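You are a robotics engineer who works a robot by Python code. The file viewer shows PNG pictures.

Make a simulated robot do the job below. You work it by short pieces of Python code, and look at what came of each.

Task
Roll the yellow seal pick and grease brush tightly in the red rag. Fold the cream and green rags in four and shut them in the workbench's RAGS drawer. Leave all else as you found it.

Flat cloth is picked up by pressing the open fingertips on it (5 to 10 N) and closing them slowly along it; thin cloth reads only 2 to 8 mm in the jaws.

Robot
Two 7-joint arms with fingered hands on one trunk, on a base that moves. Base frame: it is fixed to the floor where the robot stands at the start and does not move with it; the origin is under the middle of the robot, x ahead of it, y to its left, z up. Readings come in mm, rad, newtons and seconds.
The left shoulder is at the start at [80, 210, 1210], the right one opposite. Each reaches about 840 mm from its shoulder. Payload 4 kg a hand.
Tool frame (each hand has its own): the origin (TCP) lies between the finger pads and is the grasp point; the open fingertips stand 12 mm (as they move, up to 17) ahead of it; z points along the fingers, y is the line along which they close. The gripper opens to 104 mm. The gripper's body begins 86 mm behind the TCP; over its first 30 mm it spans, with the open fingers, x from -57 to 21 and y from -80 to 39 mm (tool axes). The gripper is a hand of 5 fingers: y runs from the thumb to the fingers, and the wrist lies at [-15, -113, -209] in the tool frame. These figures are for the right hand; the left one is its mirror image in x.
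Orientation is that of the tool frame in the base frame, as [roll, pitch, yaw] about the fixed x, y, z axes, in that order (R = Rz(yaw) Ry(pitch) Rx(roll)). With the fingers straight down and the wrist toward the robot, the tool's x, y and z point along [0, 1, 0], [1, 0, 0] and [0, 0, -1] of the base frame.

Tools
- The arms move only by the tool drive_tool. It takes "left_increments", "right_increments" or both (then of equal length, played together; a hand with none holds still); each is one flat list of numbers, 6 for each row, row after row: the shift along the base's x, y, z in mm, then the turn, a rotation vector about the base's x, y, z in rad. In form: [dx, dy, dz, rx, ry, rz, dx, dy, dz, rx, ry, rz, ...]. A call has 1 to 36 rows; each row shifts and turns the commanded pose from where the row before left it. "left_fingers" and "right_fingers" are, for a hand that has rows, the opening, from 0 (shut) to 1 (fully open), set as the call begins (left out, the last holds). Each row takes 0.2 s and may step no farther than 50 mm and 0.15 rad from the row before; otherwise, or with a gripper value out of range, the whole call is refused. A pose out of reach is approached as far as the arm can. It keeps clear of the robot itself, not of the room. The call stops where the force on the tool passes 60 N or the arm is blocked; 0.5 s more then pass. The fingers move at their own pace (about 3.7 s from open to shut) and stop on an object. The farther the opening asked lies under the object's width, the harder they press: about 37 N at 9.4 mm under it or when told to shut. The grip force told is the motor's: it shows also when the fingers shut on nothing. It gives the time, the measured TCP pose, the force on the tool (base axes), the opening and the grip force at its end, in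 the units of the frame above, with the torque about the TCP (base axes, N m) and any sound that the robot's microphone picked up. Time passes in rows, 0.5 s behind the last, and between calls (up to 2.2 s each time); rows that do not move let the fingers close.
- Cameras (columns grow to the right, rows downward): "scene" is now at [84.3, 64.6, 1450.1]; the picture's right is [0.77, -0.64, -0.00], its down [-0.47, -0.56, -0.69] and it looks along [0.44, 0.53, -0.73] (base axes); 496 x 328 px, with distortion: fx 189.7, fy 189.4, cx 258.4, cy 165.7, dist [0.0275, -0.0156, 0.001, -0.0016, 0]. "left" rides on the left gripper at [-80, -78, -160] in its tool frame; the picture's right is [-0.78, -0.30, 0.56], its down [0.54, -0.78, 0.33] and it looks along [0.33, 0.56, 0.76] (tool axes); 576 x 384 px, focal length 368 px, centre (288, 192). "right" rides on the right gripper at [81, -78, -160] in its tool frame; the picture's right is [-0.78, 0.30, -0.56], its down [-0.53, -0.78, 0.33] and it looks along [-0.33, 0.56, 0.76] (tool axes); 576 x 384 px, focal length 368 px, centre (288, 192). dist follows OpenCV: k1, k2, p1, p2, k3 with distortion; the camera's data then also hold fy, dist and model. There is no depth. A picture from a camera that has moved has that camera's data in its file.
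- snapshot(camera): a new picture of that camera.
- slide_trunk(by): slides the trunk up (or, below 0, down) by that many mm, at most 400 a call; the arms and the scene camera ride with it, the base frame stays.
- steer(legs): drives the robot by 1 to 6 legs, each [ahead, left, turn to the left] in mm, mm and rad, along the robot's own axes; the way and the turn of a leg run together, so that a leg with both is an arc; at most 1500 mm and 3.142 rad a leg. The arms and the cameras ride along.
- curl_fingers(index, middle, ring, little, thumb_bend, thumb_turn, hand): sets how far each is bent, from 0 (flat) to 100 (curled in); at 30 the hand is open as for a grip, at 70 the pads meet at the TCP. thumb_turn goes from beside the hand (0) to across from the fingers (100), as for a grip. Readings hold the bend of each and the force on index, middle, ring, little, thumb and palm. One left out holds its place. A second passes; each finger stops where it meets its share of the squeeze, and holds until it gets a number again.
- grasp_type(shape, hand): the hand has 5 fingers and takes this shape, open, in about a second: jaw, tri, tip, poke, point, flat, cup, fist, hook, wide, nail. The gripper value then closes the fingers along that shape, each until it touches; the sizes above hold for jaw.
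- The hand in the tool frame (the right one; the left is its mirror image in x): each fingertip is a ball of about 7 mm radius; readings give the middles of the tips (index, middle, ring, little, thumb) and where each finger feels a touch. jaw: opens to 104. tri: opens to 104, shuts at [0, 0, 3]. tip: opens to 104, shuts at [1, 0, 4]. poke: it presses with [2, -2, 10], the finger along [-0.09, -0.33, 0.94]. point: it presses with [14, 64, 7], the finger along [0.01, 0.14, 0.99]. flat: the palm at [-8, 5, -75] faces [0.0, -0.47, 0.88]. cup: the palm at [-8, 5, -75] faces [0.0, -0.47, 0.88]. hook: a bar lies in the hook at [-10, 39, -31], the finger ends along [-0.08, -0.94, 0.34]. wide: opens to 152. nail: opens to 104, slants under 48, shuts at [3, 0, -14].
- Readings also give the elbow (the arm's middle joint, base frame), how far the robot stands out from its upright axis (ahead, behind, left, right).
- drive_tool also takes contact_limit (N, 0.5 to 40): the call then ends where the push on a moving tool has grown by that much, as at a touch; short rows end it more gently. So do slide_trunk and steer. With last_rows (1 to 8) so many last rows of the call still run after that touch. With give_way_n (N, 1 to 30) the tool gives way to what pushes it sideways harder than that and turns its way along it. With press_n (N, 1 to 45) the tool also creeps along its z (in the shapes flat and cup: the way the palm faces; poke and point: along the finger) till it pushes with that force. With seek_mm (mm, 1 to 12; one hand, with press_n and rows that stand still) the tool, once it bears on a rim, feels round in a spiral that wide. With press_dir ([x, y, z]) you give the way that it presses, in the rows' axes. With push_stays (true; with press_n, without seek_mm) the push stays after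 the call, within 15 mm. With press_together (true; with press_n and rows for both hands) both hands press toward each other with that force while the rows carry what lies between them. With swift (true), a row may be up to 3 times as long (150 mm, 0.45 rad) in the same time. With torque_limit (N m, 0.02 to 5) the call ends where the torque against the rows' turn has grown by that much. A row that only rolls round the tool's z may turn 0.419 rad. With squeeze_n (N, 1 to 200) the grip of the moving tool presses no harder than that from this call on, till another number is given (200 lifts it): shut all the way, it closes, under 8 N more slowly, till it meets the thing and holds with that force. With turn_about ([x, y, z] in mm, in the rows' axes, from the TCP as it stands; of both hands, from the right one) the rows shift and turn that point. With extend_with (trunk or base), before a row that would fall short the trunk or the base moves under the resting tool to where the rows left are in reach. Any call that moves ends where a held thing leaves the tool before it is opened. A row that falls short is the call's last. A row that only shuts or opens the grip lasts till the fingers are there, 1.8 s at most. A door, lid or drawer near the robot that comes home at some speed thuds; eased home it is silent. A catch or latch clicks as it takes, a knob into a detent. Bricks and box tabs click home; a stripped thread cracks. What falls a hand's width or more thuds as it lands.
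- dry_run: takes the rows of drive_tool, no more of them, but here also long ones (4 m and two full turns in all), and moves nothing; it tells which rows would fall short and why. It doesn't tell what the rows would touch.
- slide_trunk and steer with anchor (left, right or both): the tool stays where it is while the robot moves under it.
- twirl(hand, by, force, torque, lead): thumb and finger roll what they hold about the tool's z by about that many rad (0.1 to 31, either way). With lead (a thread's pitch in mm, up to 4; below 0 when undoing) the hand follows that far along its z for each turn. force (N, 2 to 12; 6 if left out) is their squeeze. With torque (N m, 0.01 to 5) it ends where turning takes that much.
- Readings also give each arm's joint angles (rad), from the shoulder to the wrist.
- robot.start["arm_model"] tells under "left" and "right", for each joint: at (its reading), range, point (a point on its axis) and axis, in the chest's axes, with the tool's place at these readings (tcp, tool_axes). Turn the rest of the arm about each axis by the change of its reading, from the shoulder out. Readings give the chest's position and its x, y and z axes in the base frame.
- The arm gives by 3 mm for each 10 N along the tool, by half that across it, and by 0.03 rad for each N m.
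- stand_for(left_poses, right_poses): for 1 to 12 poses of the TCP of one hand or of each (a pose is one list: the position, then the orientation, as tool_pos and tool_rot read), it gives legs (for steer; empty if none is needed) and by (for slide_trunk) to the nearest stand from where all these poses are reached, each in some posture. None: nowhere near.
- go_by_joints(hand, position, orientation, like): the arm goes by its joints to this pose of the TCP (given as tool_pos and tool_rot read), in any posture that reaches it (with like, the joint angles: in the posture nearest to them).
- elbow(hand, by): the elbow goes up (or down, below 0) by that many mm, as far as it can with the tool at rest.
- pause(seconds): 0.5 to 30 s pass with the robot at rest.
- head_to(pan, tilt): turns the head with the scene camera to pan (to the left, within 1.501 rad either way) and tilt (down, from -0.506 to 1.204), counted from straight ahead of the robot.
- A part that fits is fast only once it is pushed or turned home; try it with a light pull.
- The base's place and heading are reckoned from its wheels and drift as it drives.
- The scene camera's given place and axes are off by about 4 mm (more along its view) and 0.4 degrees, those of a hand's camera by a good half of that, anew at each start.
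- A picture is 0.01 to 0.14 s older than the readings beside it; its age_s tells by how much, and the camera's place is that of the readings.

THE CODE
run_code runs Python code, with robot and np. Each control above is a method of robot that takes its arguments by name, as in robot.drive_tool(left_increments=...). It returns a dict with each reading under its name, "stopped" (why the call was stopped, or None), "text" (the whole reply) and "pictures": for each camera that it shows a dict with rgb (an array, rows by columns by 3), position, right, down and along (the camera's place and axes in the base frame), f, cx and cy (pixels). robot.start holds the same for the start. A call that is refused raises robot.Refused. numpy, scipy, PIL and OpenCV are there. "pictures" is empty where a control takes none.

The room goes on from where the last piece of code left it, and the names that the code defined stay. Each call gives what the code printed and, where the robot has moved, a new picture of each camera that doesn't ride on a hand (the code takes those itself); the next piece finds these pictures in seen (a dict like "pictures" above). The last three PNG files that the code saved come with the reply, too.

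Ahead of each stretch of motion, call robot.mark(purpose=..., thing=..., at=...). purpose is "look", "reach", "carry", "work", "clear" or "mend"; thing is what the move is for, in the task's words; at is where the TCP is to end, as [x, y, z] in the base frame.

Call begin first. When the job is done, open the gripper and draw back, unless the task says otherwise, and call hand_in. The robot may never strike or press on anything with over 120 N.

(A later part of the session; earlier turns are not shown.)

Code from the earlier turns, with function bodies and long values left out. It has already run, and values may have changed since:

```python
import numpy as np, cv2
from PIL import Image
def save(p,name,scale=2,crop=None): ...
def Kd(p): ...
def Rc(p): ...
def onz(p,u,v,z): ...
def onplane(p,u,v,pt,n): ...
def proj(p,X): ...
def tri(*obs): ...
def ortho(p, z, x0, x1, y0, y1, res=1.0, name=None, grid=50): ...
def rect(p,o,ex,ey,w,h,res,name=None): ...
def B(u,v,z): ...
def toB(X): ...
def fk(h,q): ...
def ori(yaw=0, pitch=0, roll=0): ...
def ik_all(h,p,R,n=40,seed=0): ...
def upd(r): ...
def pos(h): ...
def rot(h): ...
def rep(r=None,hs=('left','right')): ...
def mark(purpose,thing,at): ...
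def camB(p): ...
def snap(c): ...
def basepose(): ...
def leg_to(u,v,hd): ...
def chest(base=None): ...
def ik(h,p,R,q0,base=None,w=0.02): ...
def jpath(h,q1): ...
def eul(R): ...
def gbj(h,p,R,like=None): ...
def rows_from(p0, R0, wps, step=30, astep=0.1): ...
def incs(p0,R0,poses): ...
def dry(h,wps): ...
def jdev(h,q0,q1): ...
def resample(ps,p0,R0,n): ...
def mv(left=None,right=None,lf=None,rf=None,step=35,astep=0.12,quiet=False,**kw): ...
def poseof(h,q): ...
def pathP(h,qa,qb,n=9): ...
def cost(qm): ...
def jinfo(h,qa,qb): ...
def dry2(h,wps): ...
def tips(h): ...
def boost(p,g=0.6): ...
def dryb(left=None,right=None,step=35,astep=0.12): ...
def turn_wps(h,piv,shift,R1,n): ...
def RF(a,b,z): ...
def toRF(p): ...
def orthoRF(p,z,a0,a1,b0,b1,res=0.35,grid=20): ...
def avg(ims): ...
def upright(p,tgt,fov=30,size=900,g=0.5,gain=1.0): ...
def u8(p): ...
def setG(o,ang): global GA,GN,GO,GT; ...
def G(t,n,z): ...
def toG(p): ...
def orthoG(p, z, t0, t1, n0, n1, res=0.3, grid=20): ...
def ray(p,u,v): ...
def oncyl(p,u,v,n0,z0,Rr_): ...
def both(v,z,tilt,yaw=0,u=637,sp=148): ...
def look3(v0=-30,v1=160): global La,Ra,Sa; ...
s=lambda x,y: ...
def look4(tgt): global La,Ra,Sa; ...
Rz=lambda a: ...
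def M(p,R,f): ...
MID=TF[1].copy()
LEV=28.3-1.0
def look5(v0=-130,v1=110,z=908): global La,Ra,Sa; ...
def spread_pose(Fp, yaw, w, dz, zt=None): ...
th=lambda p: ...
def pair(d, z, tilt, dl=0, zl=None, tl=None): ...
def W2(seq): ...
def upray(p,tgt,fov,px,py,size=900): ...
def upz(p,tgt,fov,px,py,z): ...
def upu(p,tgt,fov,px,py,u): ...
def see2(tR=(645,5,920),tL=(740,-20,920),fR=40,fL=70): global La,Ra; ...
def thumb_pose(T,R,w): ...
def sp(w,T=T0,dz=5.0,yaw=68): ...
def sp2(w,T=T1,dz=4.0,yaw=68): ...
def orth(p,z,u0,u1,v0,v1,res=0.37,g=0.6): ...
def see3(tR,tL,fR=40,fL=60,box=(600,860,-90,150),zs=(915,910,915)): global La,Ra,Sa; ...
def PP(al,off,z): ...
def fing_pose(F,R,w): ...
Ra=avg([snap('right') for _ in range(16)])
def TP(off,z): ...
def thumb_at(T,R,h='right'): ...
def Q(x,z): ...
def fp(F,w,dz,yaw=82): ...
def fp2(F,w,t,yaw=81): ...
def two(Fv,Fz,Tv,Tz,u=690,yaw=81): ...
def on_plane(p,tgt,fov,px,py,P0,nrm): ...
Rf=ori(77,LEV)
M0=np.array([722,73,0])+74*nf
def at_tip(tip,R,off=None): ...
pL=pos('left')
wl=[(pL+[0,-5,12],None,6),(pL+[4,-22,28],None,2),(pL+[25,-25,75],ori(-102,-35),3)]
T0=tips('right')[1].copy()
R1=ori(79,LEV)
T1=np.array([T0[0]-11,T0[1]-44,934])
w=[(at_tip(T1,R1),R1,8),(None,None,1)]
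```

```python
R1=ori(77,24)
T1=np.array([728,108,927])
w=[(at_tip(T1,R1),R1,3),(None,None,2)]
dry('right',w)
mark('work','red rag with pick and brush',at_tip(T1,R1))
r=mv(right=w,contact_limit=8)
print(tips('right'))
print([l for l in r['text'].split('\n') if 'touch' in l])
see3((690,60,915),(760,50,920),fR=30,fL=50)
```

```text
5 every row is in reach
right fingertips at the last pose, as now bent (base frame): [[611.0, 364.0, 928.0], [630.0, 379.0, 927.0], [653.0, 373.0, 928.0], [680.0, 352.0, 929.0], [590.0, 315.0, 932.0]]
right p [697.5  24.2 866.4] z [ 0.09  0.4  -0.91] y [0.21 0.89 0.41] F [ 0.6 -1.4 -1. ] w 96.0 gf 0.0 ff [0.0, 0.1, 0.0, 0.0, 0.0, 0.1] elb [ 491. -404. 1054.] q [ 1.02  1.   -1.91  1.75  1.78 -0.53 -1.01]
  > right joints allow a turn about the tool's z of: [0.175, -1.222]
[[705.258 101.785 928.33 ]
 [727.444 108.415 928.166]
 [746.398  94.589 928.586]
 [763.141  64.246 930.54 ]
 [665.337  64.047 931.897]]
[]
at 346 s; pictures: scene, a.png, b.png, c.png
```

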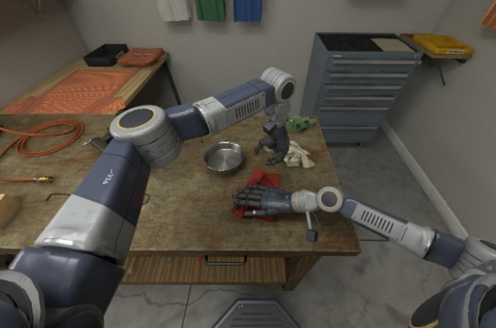

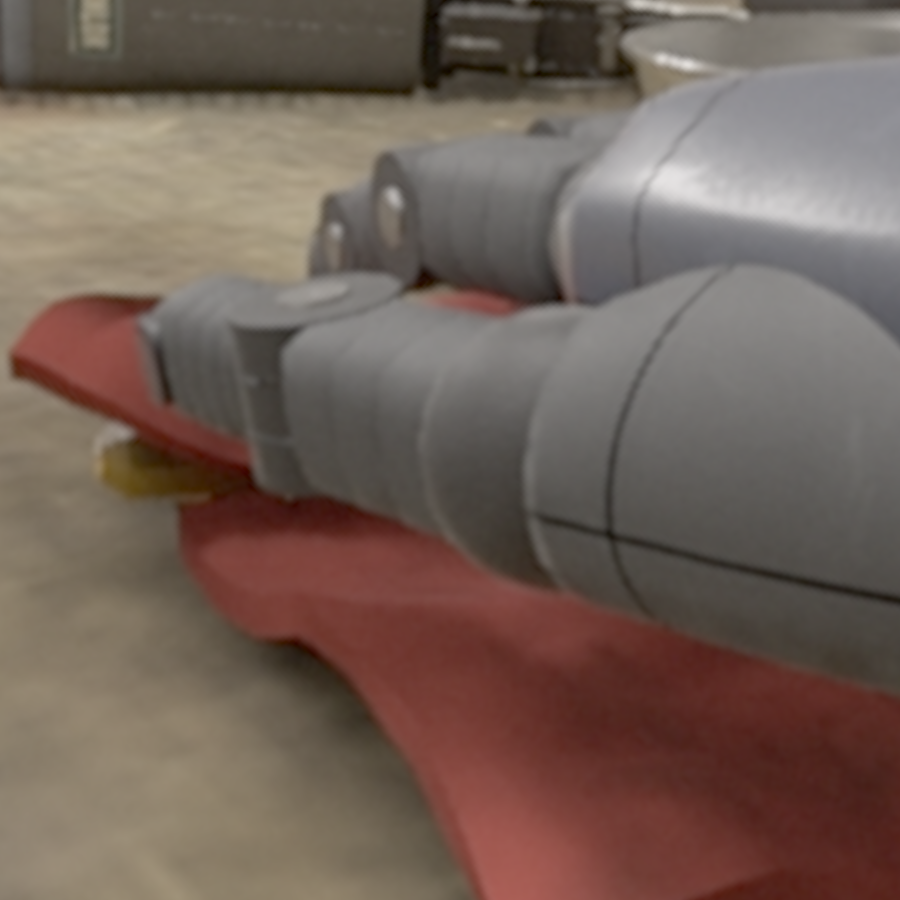

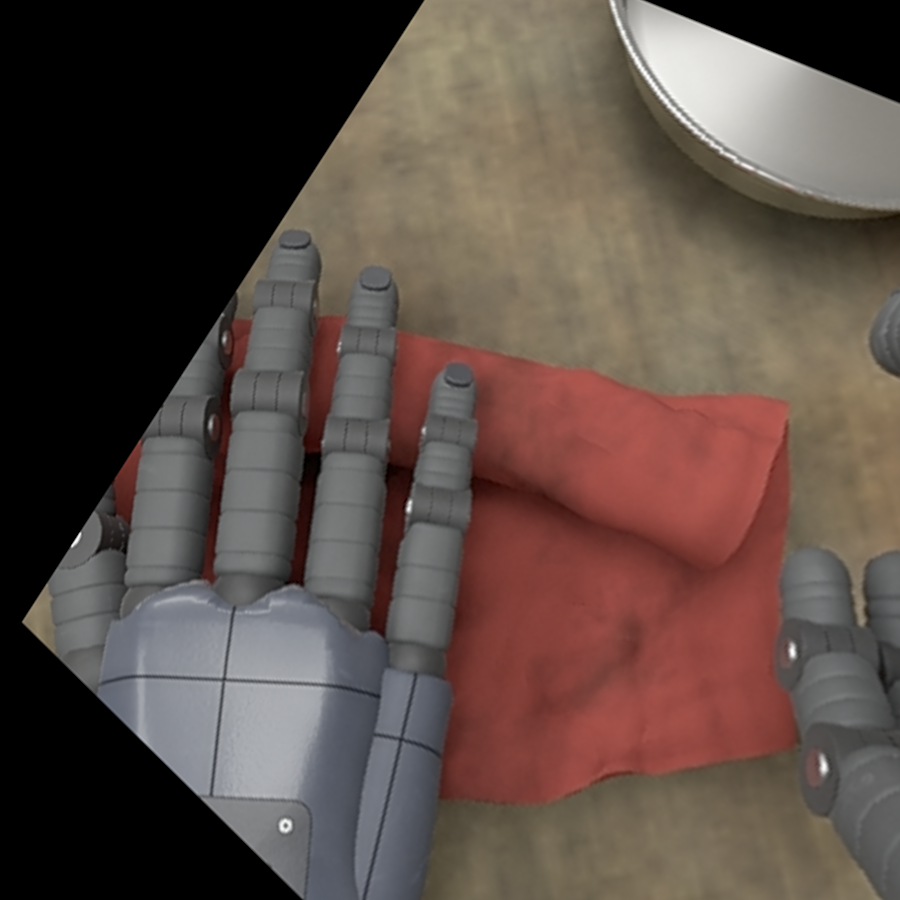

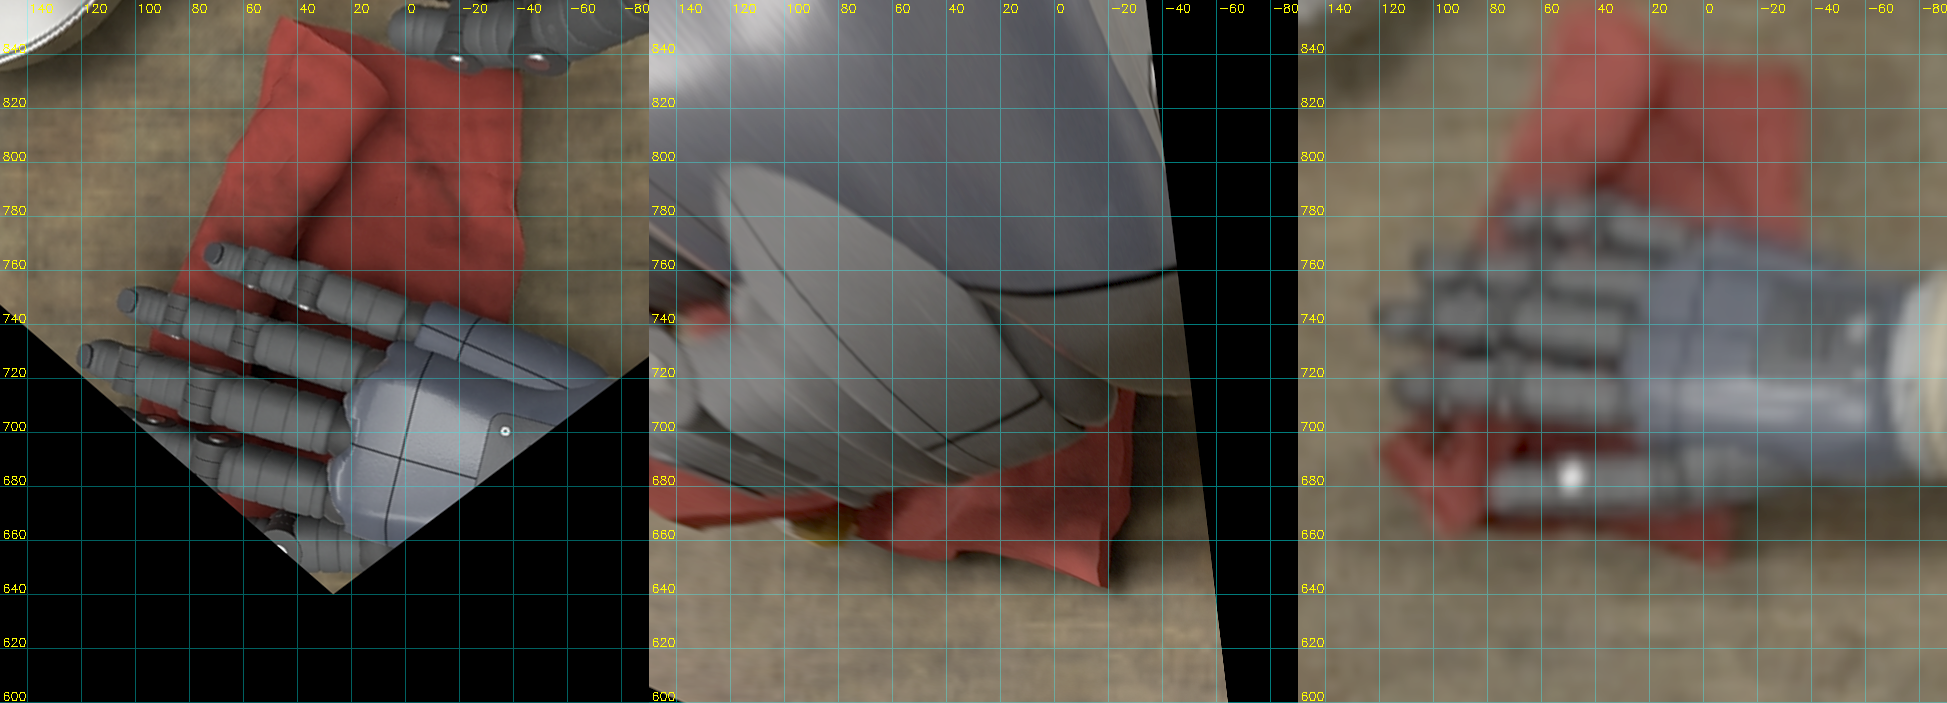

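```python
Sa=avg([snap('scene') for _ in range(16)])
Image.fromarray(upright(Sa,(700,70,915),14,900,0.6,1.2)).save('a.png')
Image.fromarray(upright(Ra,(665,80,915),22,900,0.5,1.0)).save('b.png')
print(Sa['position'],Ra['position'])
o,w=upray(Ra,(690,60,915),30,12,365)
for z in (915,920,925,930,935): print(z,o+w*(z-o[2])/w[2])
for px,py in ((100,470),(180,510),(80,297),(250,475)):
    o,w=upray(Ra,(690,60,915),30,px,py)
    print(px,py,[ (o+w*(z-o[2])/w[2]).round() for z in (908,915,922,930)])
```

```text
[ 406.869   33.444 1448.8  ] [587.983 -90.609 980.2  ]
915 [660.277 120.675 915.   ]
920 [654.733 104.472 920.   ]
925 [649.189  88.269 925.   ]
930 [643.645  72.067 930.   ]
935 [638.101  55.864 935.   ]
100 470 [array([661.,  94., 908.]), array([654.,  76., 915.]), array([647.,  58., 922.]), array([639.,  38., 930.])]
180 510 [array([663.,  76., 908.]), array([656.,  60., 915.]), array([649.,  44., 922.]), array([640.,  26., 930.])]
80 297 [array([692., 176., 908.]), array([682., 150., 915.]), array([672., 124., 922.]), array([660.,  94., 930.])]
250 475 [array([676.,  82., 908.]), array([667.,  65., 915.]), array([659.,  49., 922.]), array([649.,  30., 930.])]
at 346 s; pictures: a.png, b.png
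```

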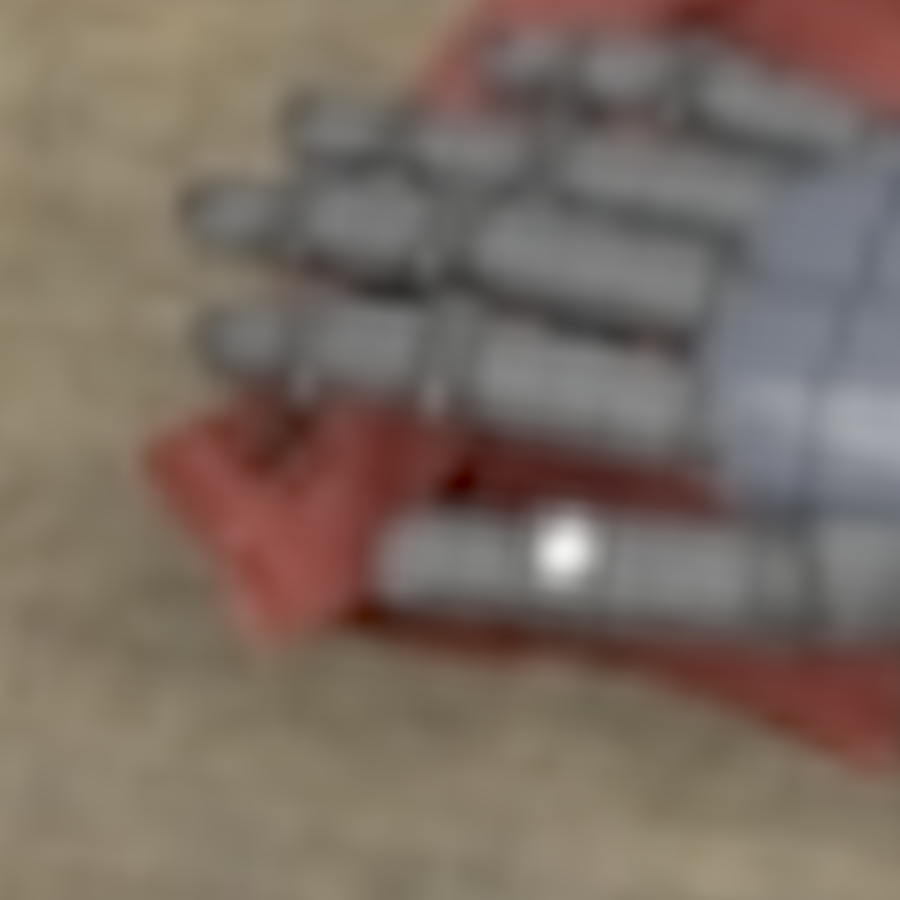

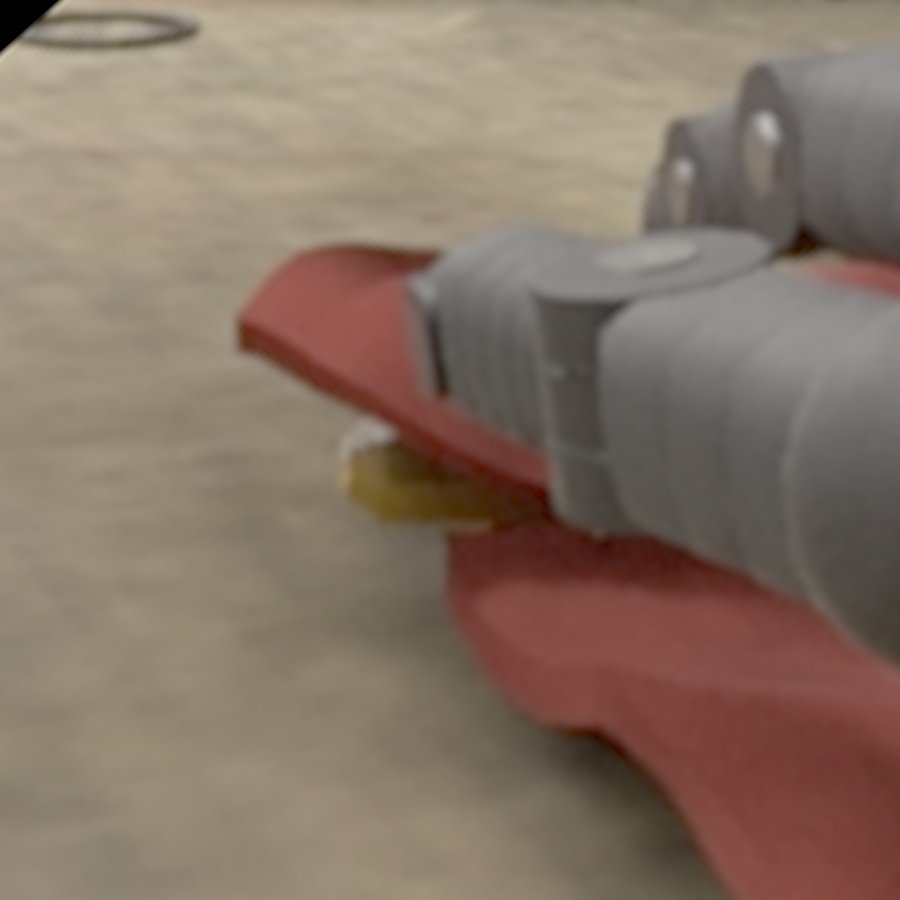

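```python
T1=np.array([728,108,922.5])
r=mv(right=[(at_tip(T1,R1),R1,3),(None,None,2)],contact_limit=8)
print(tips('right'))
print([l for l in r['text'].split('\n') if 'touch' in l])
see3((690,60,915),(760,50,920),fR=30,fL=50)
```

```text
right p [697.6  24.  861.8] z [ 0.09  0.4  -0.91] y [0.21 0.89 0.41] F [ 0.3 -0.8  2.6] w 0.0 gf 0.1 ff [0.0, 0.0, 0.1, 0.0, 0.0, 0.0] elb [ 490. -402. 1052.] q [ 1.02  0.99 -1.92  1.74  1.78 -0.53 -1.02]
  > right joints allow a turn about the tool's z of: [0.175, -1.222]
[[703.242 102.261 922.419]
 [727.464 108.437 923.22 ]
 [746.487  93.515 921.688]
 [764.36   64.869 925.701]
 [665.401  64.024 927.13 ]]
[]
at 348 s; pictures: scene, a.png, b.png, c.png
```

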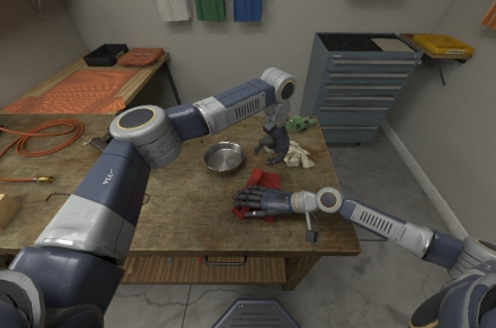

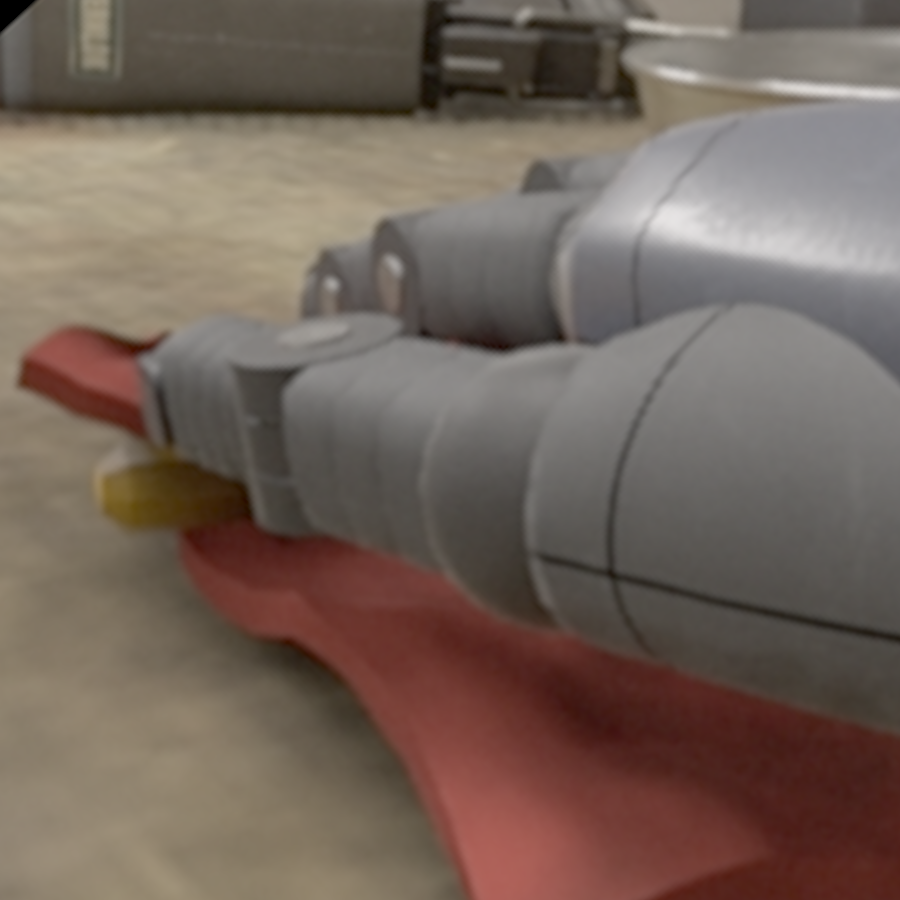

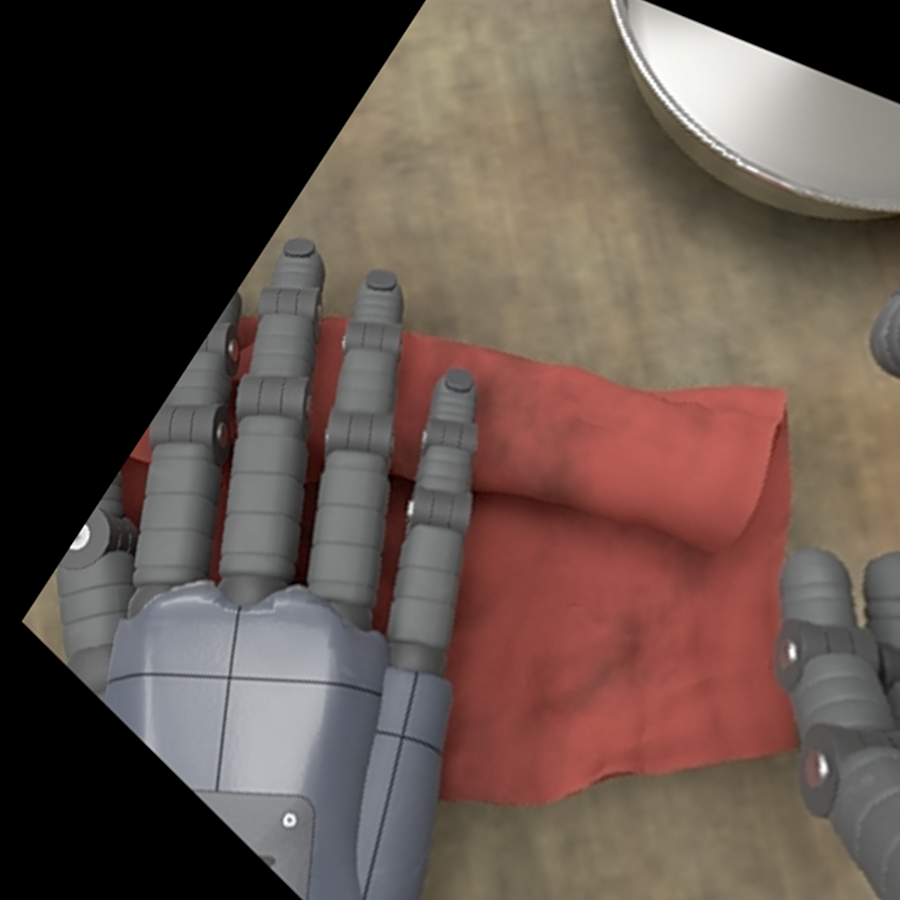

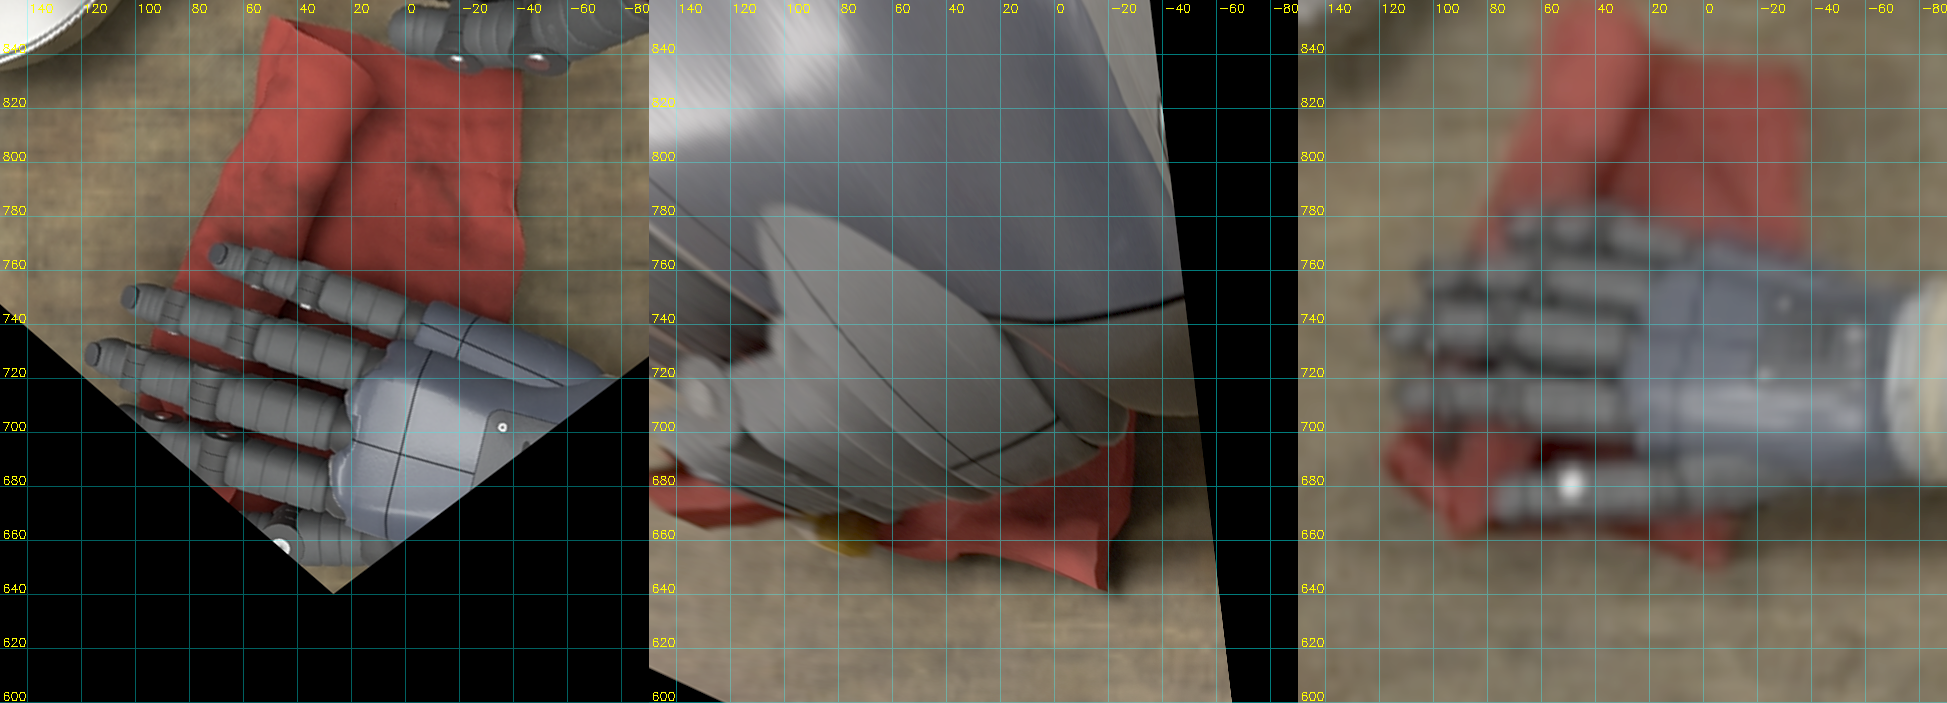

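```python
T1=np.array([728-6,108-24,922])
mark('work','red rag with pick and brush',at_tip(T1,R1))
r=mv(right=[(at_tip(T1,R1),R1,6),(None,None,2)],contact_limit=10)
print(tips('right'))
print([l for l in r['text'].split('\n') if 'touch' in l or 'bend' in l])
see3((690,60,915),(760,50,920),fR=30,fL=50)
```

```text
right p [690.5   0.5 861. ] z [ 0.08  0.39 -0.91] y [0.2  0.89 0.4 ] F [ 1.4  1.5 -0.3] w 0.0 gf 0.0 ff [0.0, 0.1, 0.2, 0.1, 0.1, 0.0] elb [ 467. -411. 1049.] q [ 1.12  0.98 -1.92  1.76  1.83 -0.61 -1.1 ]
  > right joints allow a turn about the tool's z of: [0.175, -1.571]
[[696.635  79.239 922.758]
 [720.44   85.195 922.071]
 [739.509  71.175 921.835]
 [756.429  40.397 923.788]
 [658.635  40.477 926.555]]
['left_bend: [56.0, 56.0, 95.0, 96.0, 56.0, 100.0]', 'right_bend: [0.0, 0.0, 1.0, 1.0, 70.0, 0.0]']
at 350 s; pictures: scene, a.png, b.png, c.png
```

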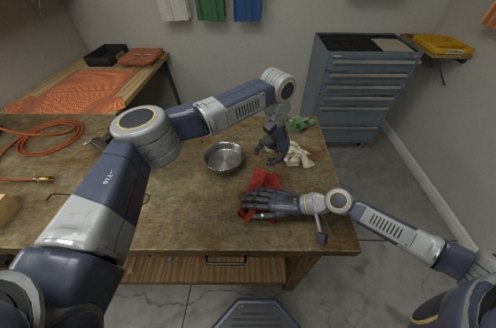

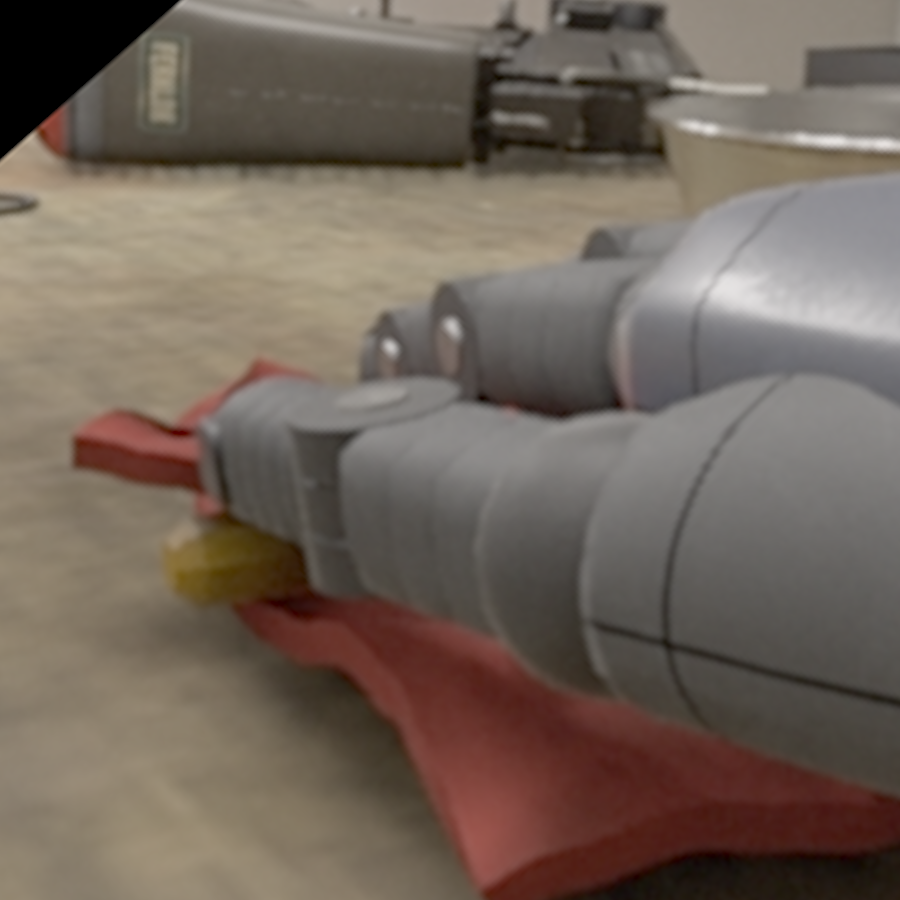

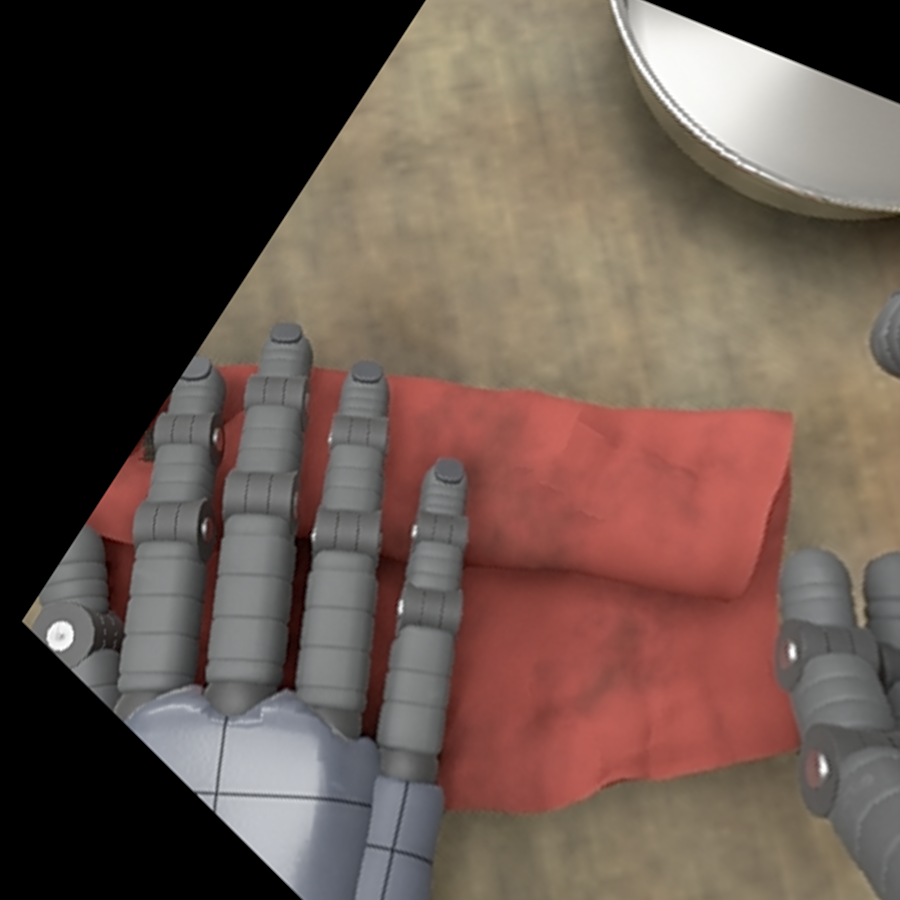

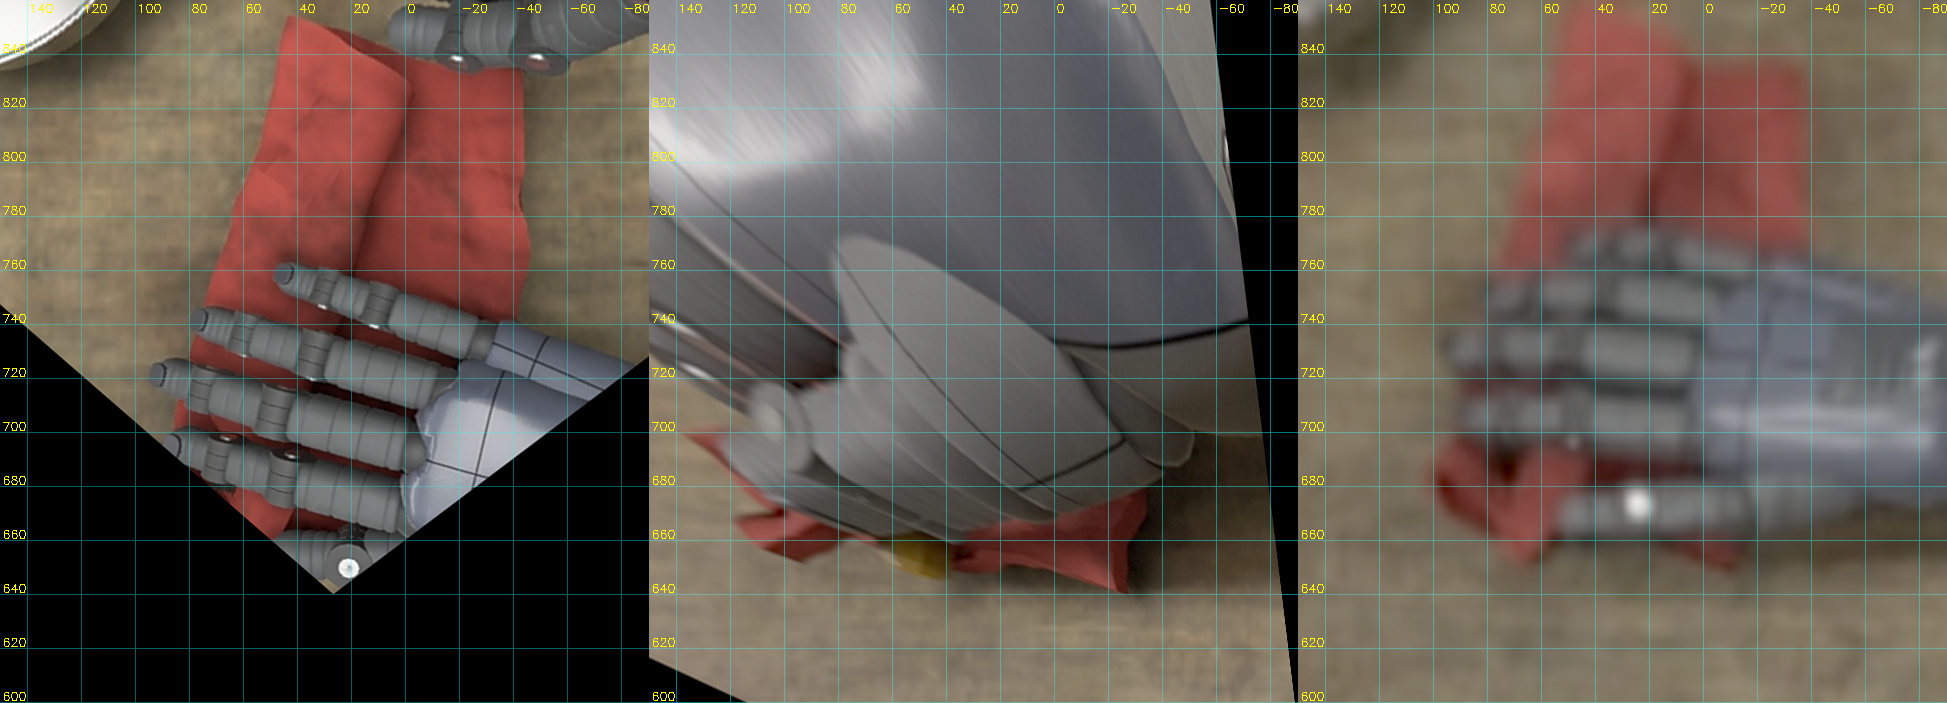

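```python
R1=ori(80,23)
T1=np.array([720,85-32,923])
mark('work','red rag with pick and brush',at_tip(T1,R1))
r=mv(right=[(at_tip(T1,R1),R1,7),(None,None,1)],contact_limit=10)
print(tips('right'))
see3((690,40,915),(760,30,920),fR=30,fL=50)
```

```text
right p [693.  -34.1 863.5] z [ 0.07  0.38 -0.92] y [0.16 0.91 0.39] F [ 0.9  2.1 -1. ] w 0.0 gf 0.0 ff [0.0, 0.1, 0.1, 0.1, 0.1, 0.0] elb [ 453. -419. 1055.] q [ 1.19  1.   -1.88  1.72  1.92 -0.74 -1.23]
  > right joints allow a turn about the tool's z of: [0.349, -1.745]
[[695.664  45.916 924.345]
 [719.071  52.976 922.987]
 [738.766  39.847 922.986]
 [757.085   9.921 925.481]
 [659.392   5.549 928.35 ]]
at 353 s; pictures: scene, a.png, b.png, c.png
```

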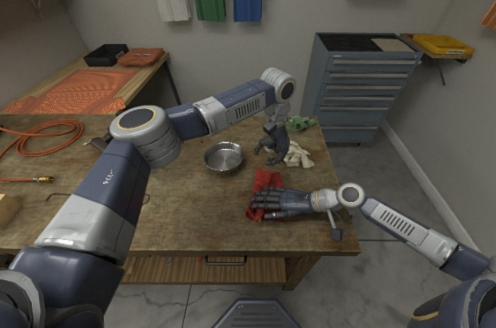

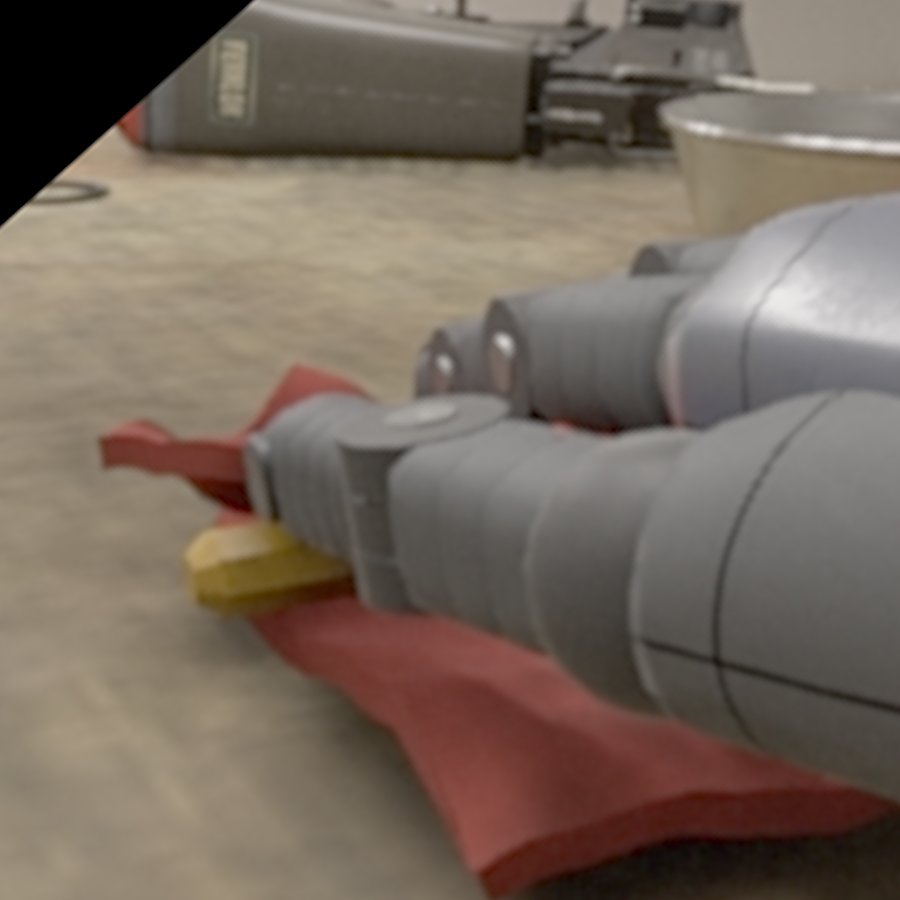

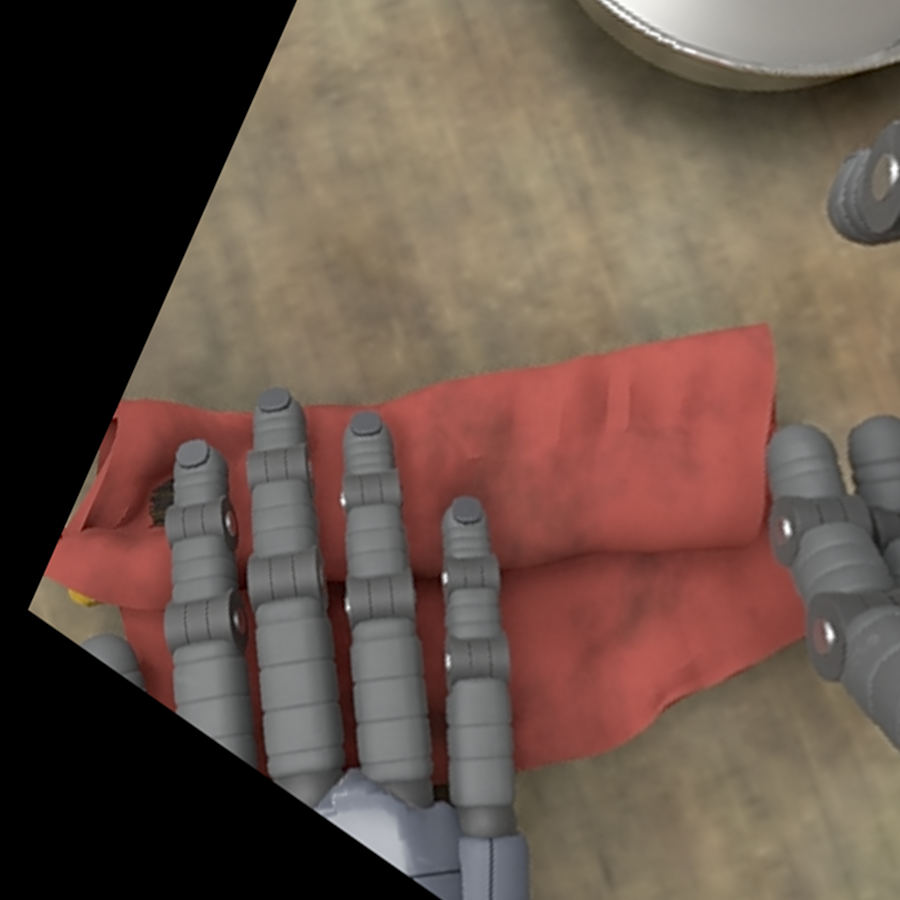

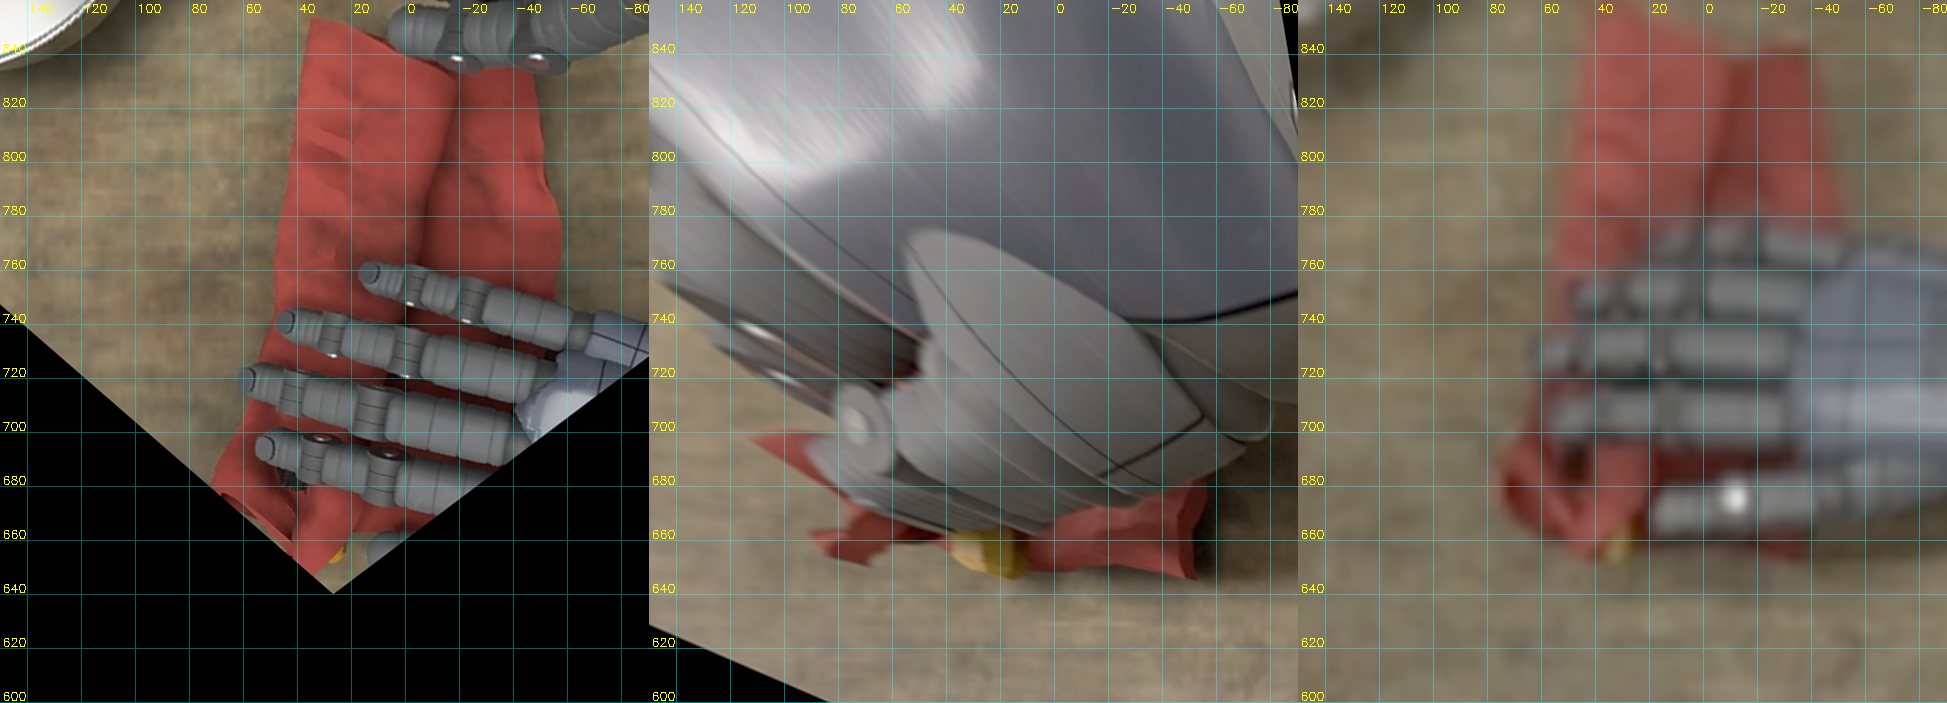

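```python
Rp=ori(84,13)
Tp=np.array([752,-40,911.])
wr=[(at_tip([724,48,940],R1),R1,2),(at_tip(Tp+[0,0,22],Rp),Rp,5)]
RLk=ori(-9,0)
wl=[(np.array([800,5,1015.]),ori(-60,-15),7),(np.array([750,-5,975.]),RLk,8)]
dryb(left=wl,right=[wr[0],wr[1],(None,None,8)])
```

```text
15 ['every row is in reach']
at 355 s; pictures: scene
```

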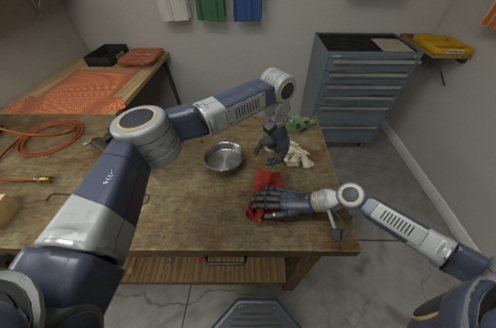

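```python
mark('mend','red rag with pick and brush',(750,-5,975))
upd(robot.grasp_type(shape='tip',hand='left'))
r=mv(left=wl,right=[wr[0],wr[1],(None,None,8)],lf=0.9)
print(tips('left'));print(tips('right'))
see3((700,30,915),(760,15,915),fR=40,fL=60,box=(620,880,-100,120),zs=(912,910,912))
```

```text
left p [750.   -4.7 974.6] z [ 0.01 -0.   -1.  ] y [ 0.99 -0.15  0.01] F [0.6 1.1 1.1] w 94.8 gf 0.0 ff [0.0, 0.0, 0.1, 0.0, 0.1, 0.0] elb [ 661.  329. 1184.] q [ 0.22  1.48 -1.6   1.81  0.83 -1.48  1.47]
right p [ 730.5 -136.9  890.7] z [ 0.03  0.22 -0.97] y [0.1  0.97 0.23] F [ 0.4 -0.1 -1.8] w 0.0 gf 0.1 ff [0.0, 0.1, 0.0, 0.1, 0.0, 0.1] elb [ 466. -442. 1106.] q [ 1.17  1.21 -1.72  1.57  2.05 -1.05 -1.31]
  > left joints allow a turn about the tool's z of: [3.665, -2.094]
  > right joints allow a turn about the tool's z of: [0.698, -2.269]
[[ 803.105  -12.195  970.851]
 [ 747.1      4.633 1021.447]
 [ 746.837   21.402 1029.978]
 [ 747.347   32.679 1036.537]
 [ 695.259    3.7    971.435]]
[[728.297 -47.8   937.294]
 [751.124 -39.498 934.201]
 [771.86  -50.499 936.447]
 [792.127 -78.848 942.886]
 [695.036 -89.287 948.858]]
at 359 s; pictures: scene, a.png, b.png, c.png
```

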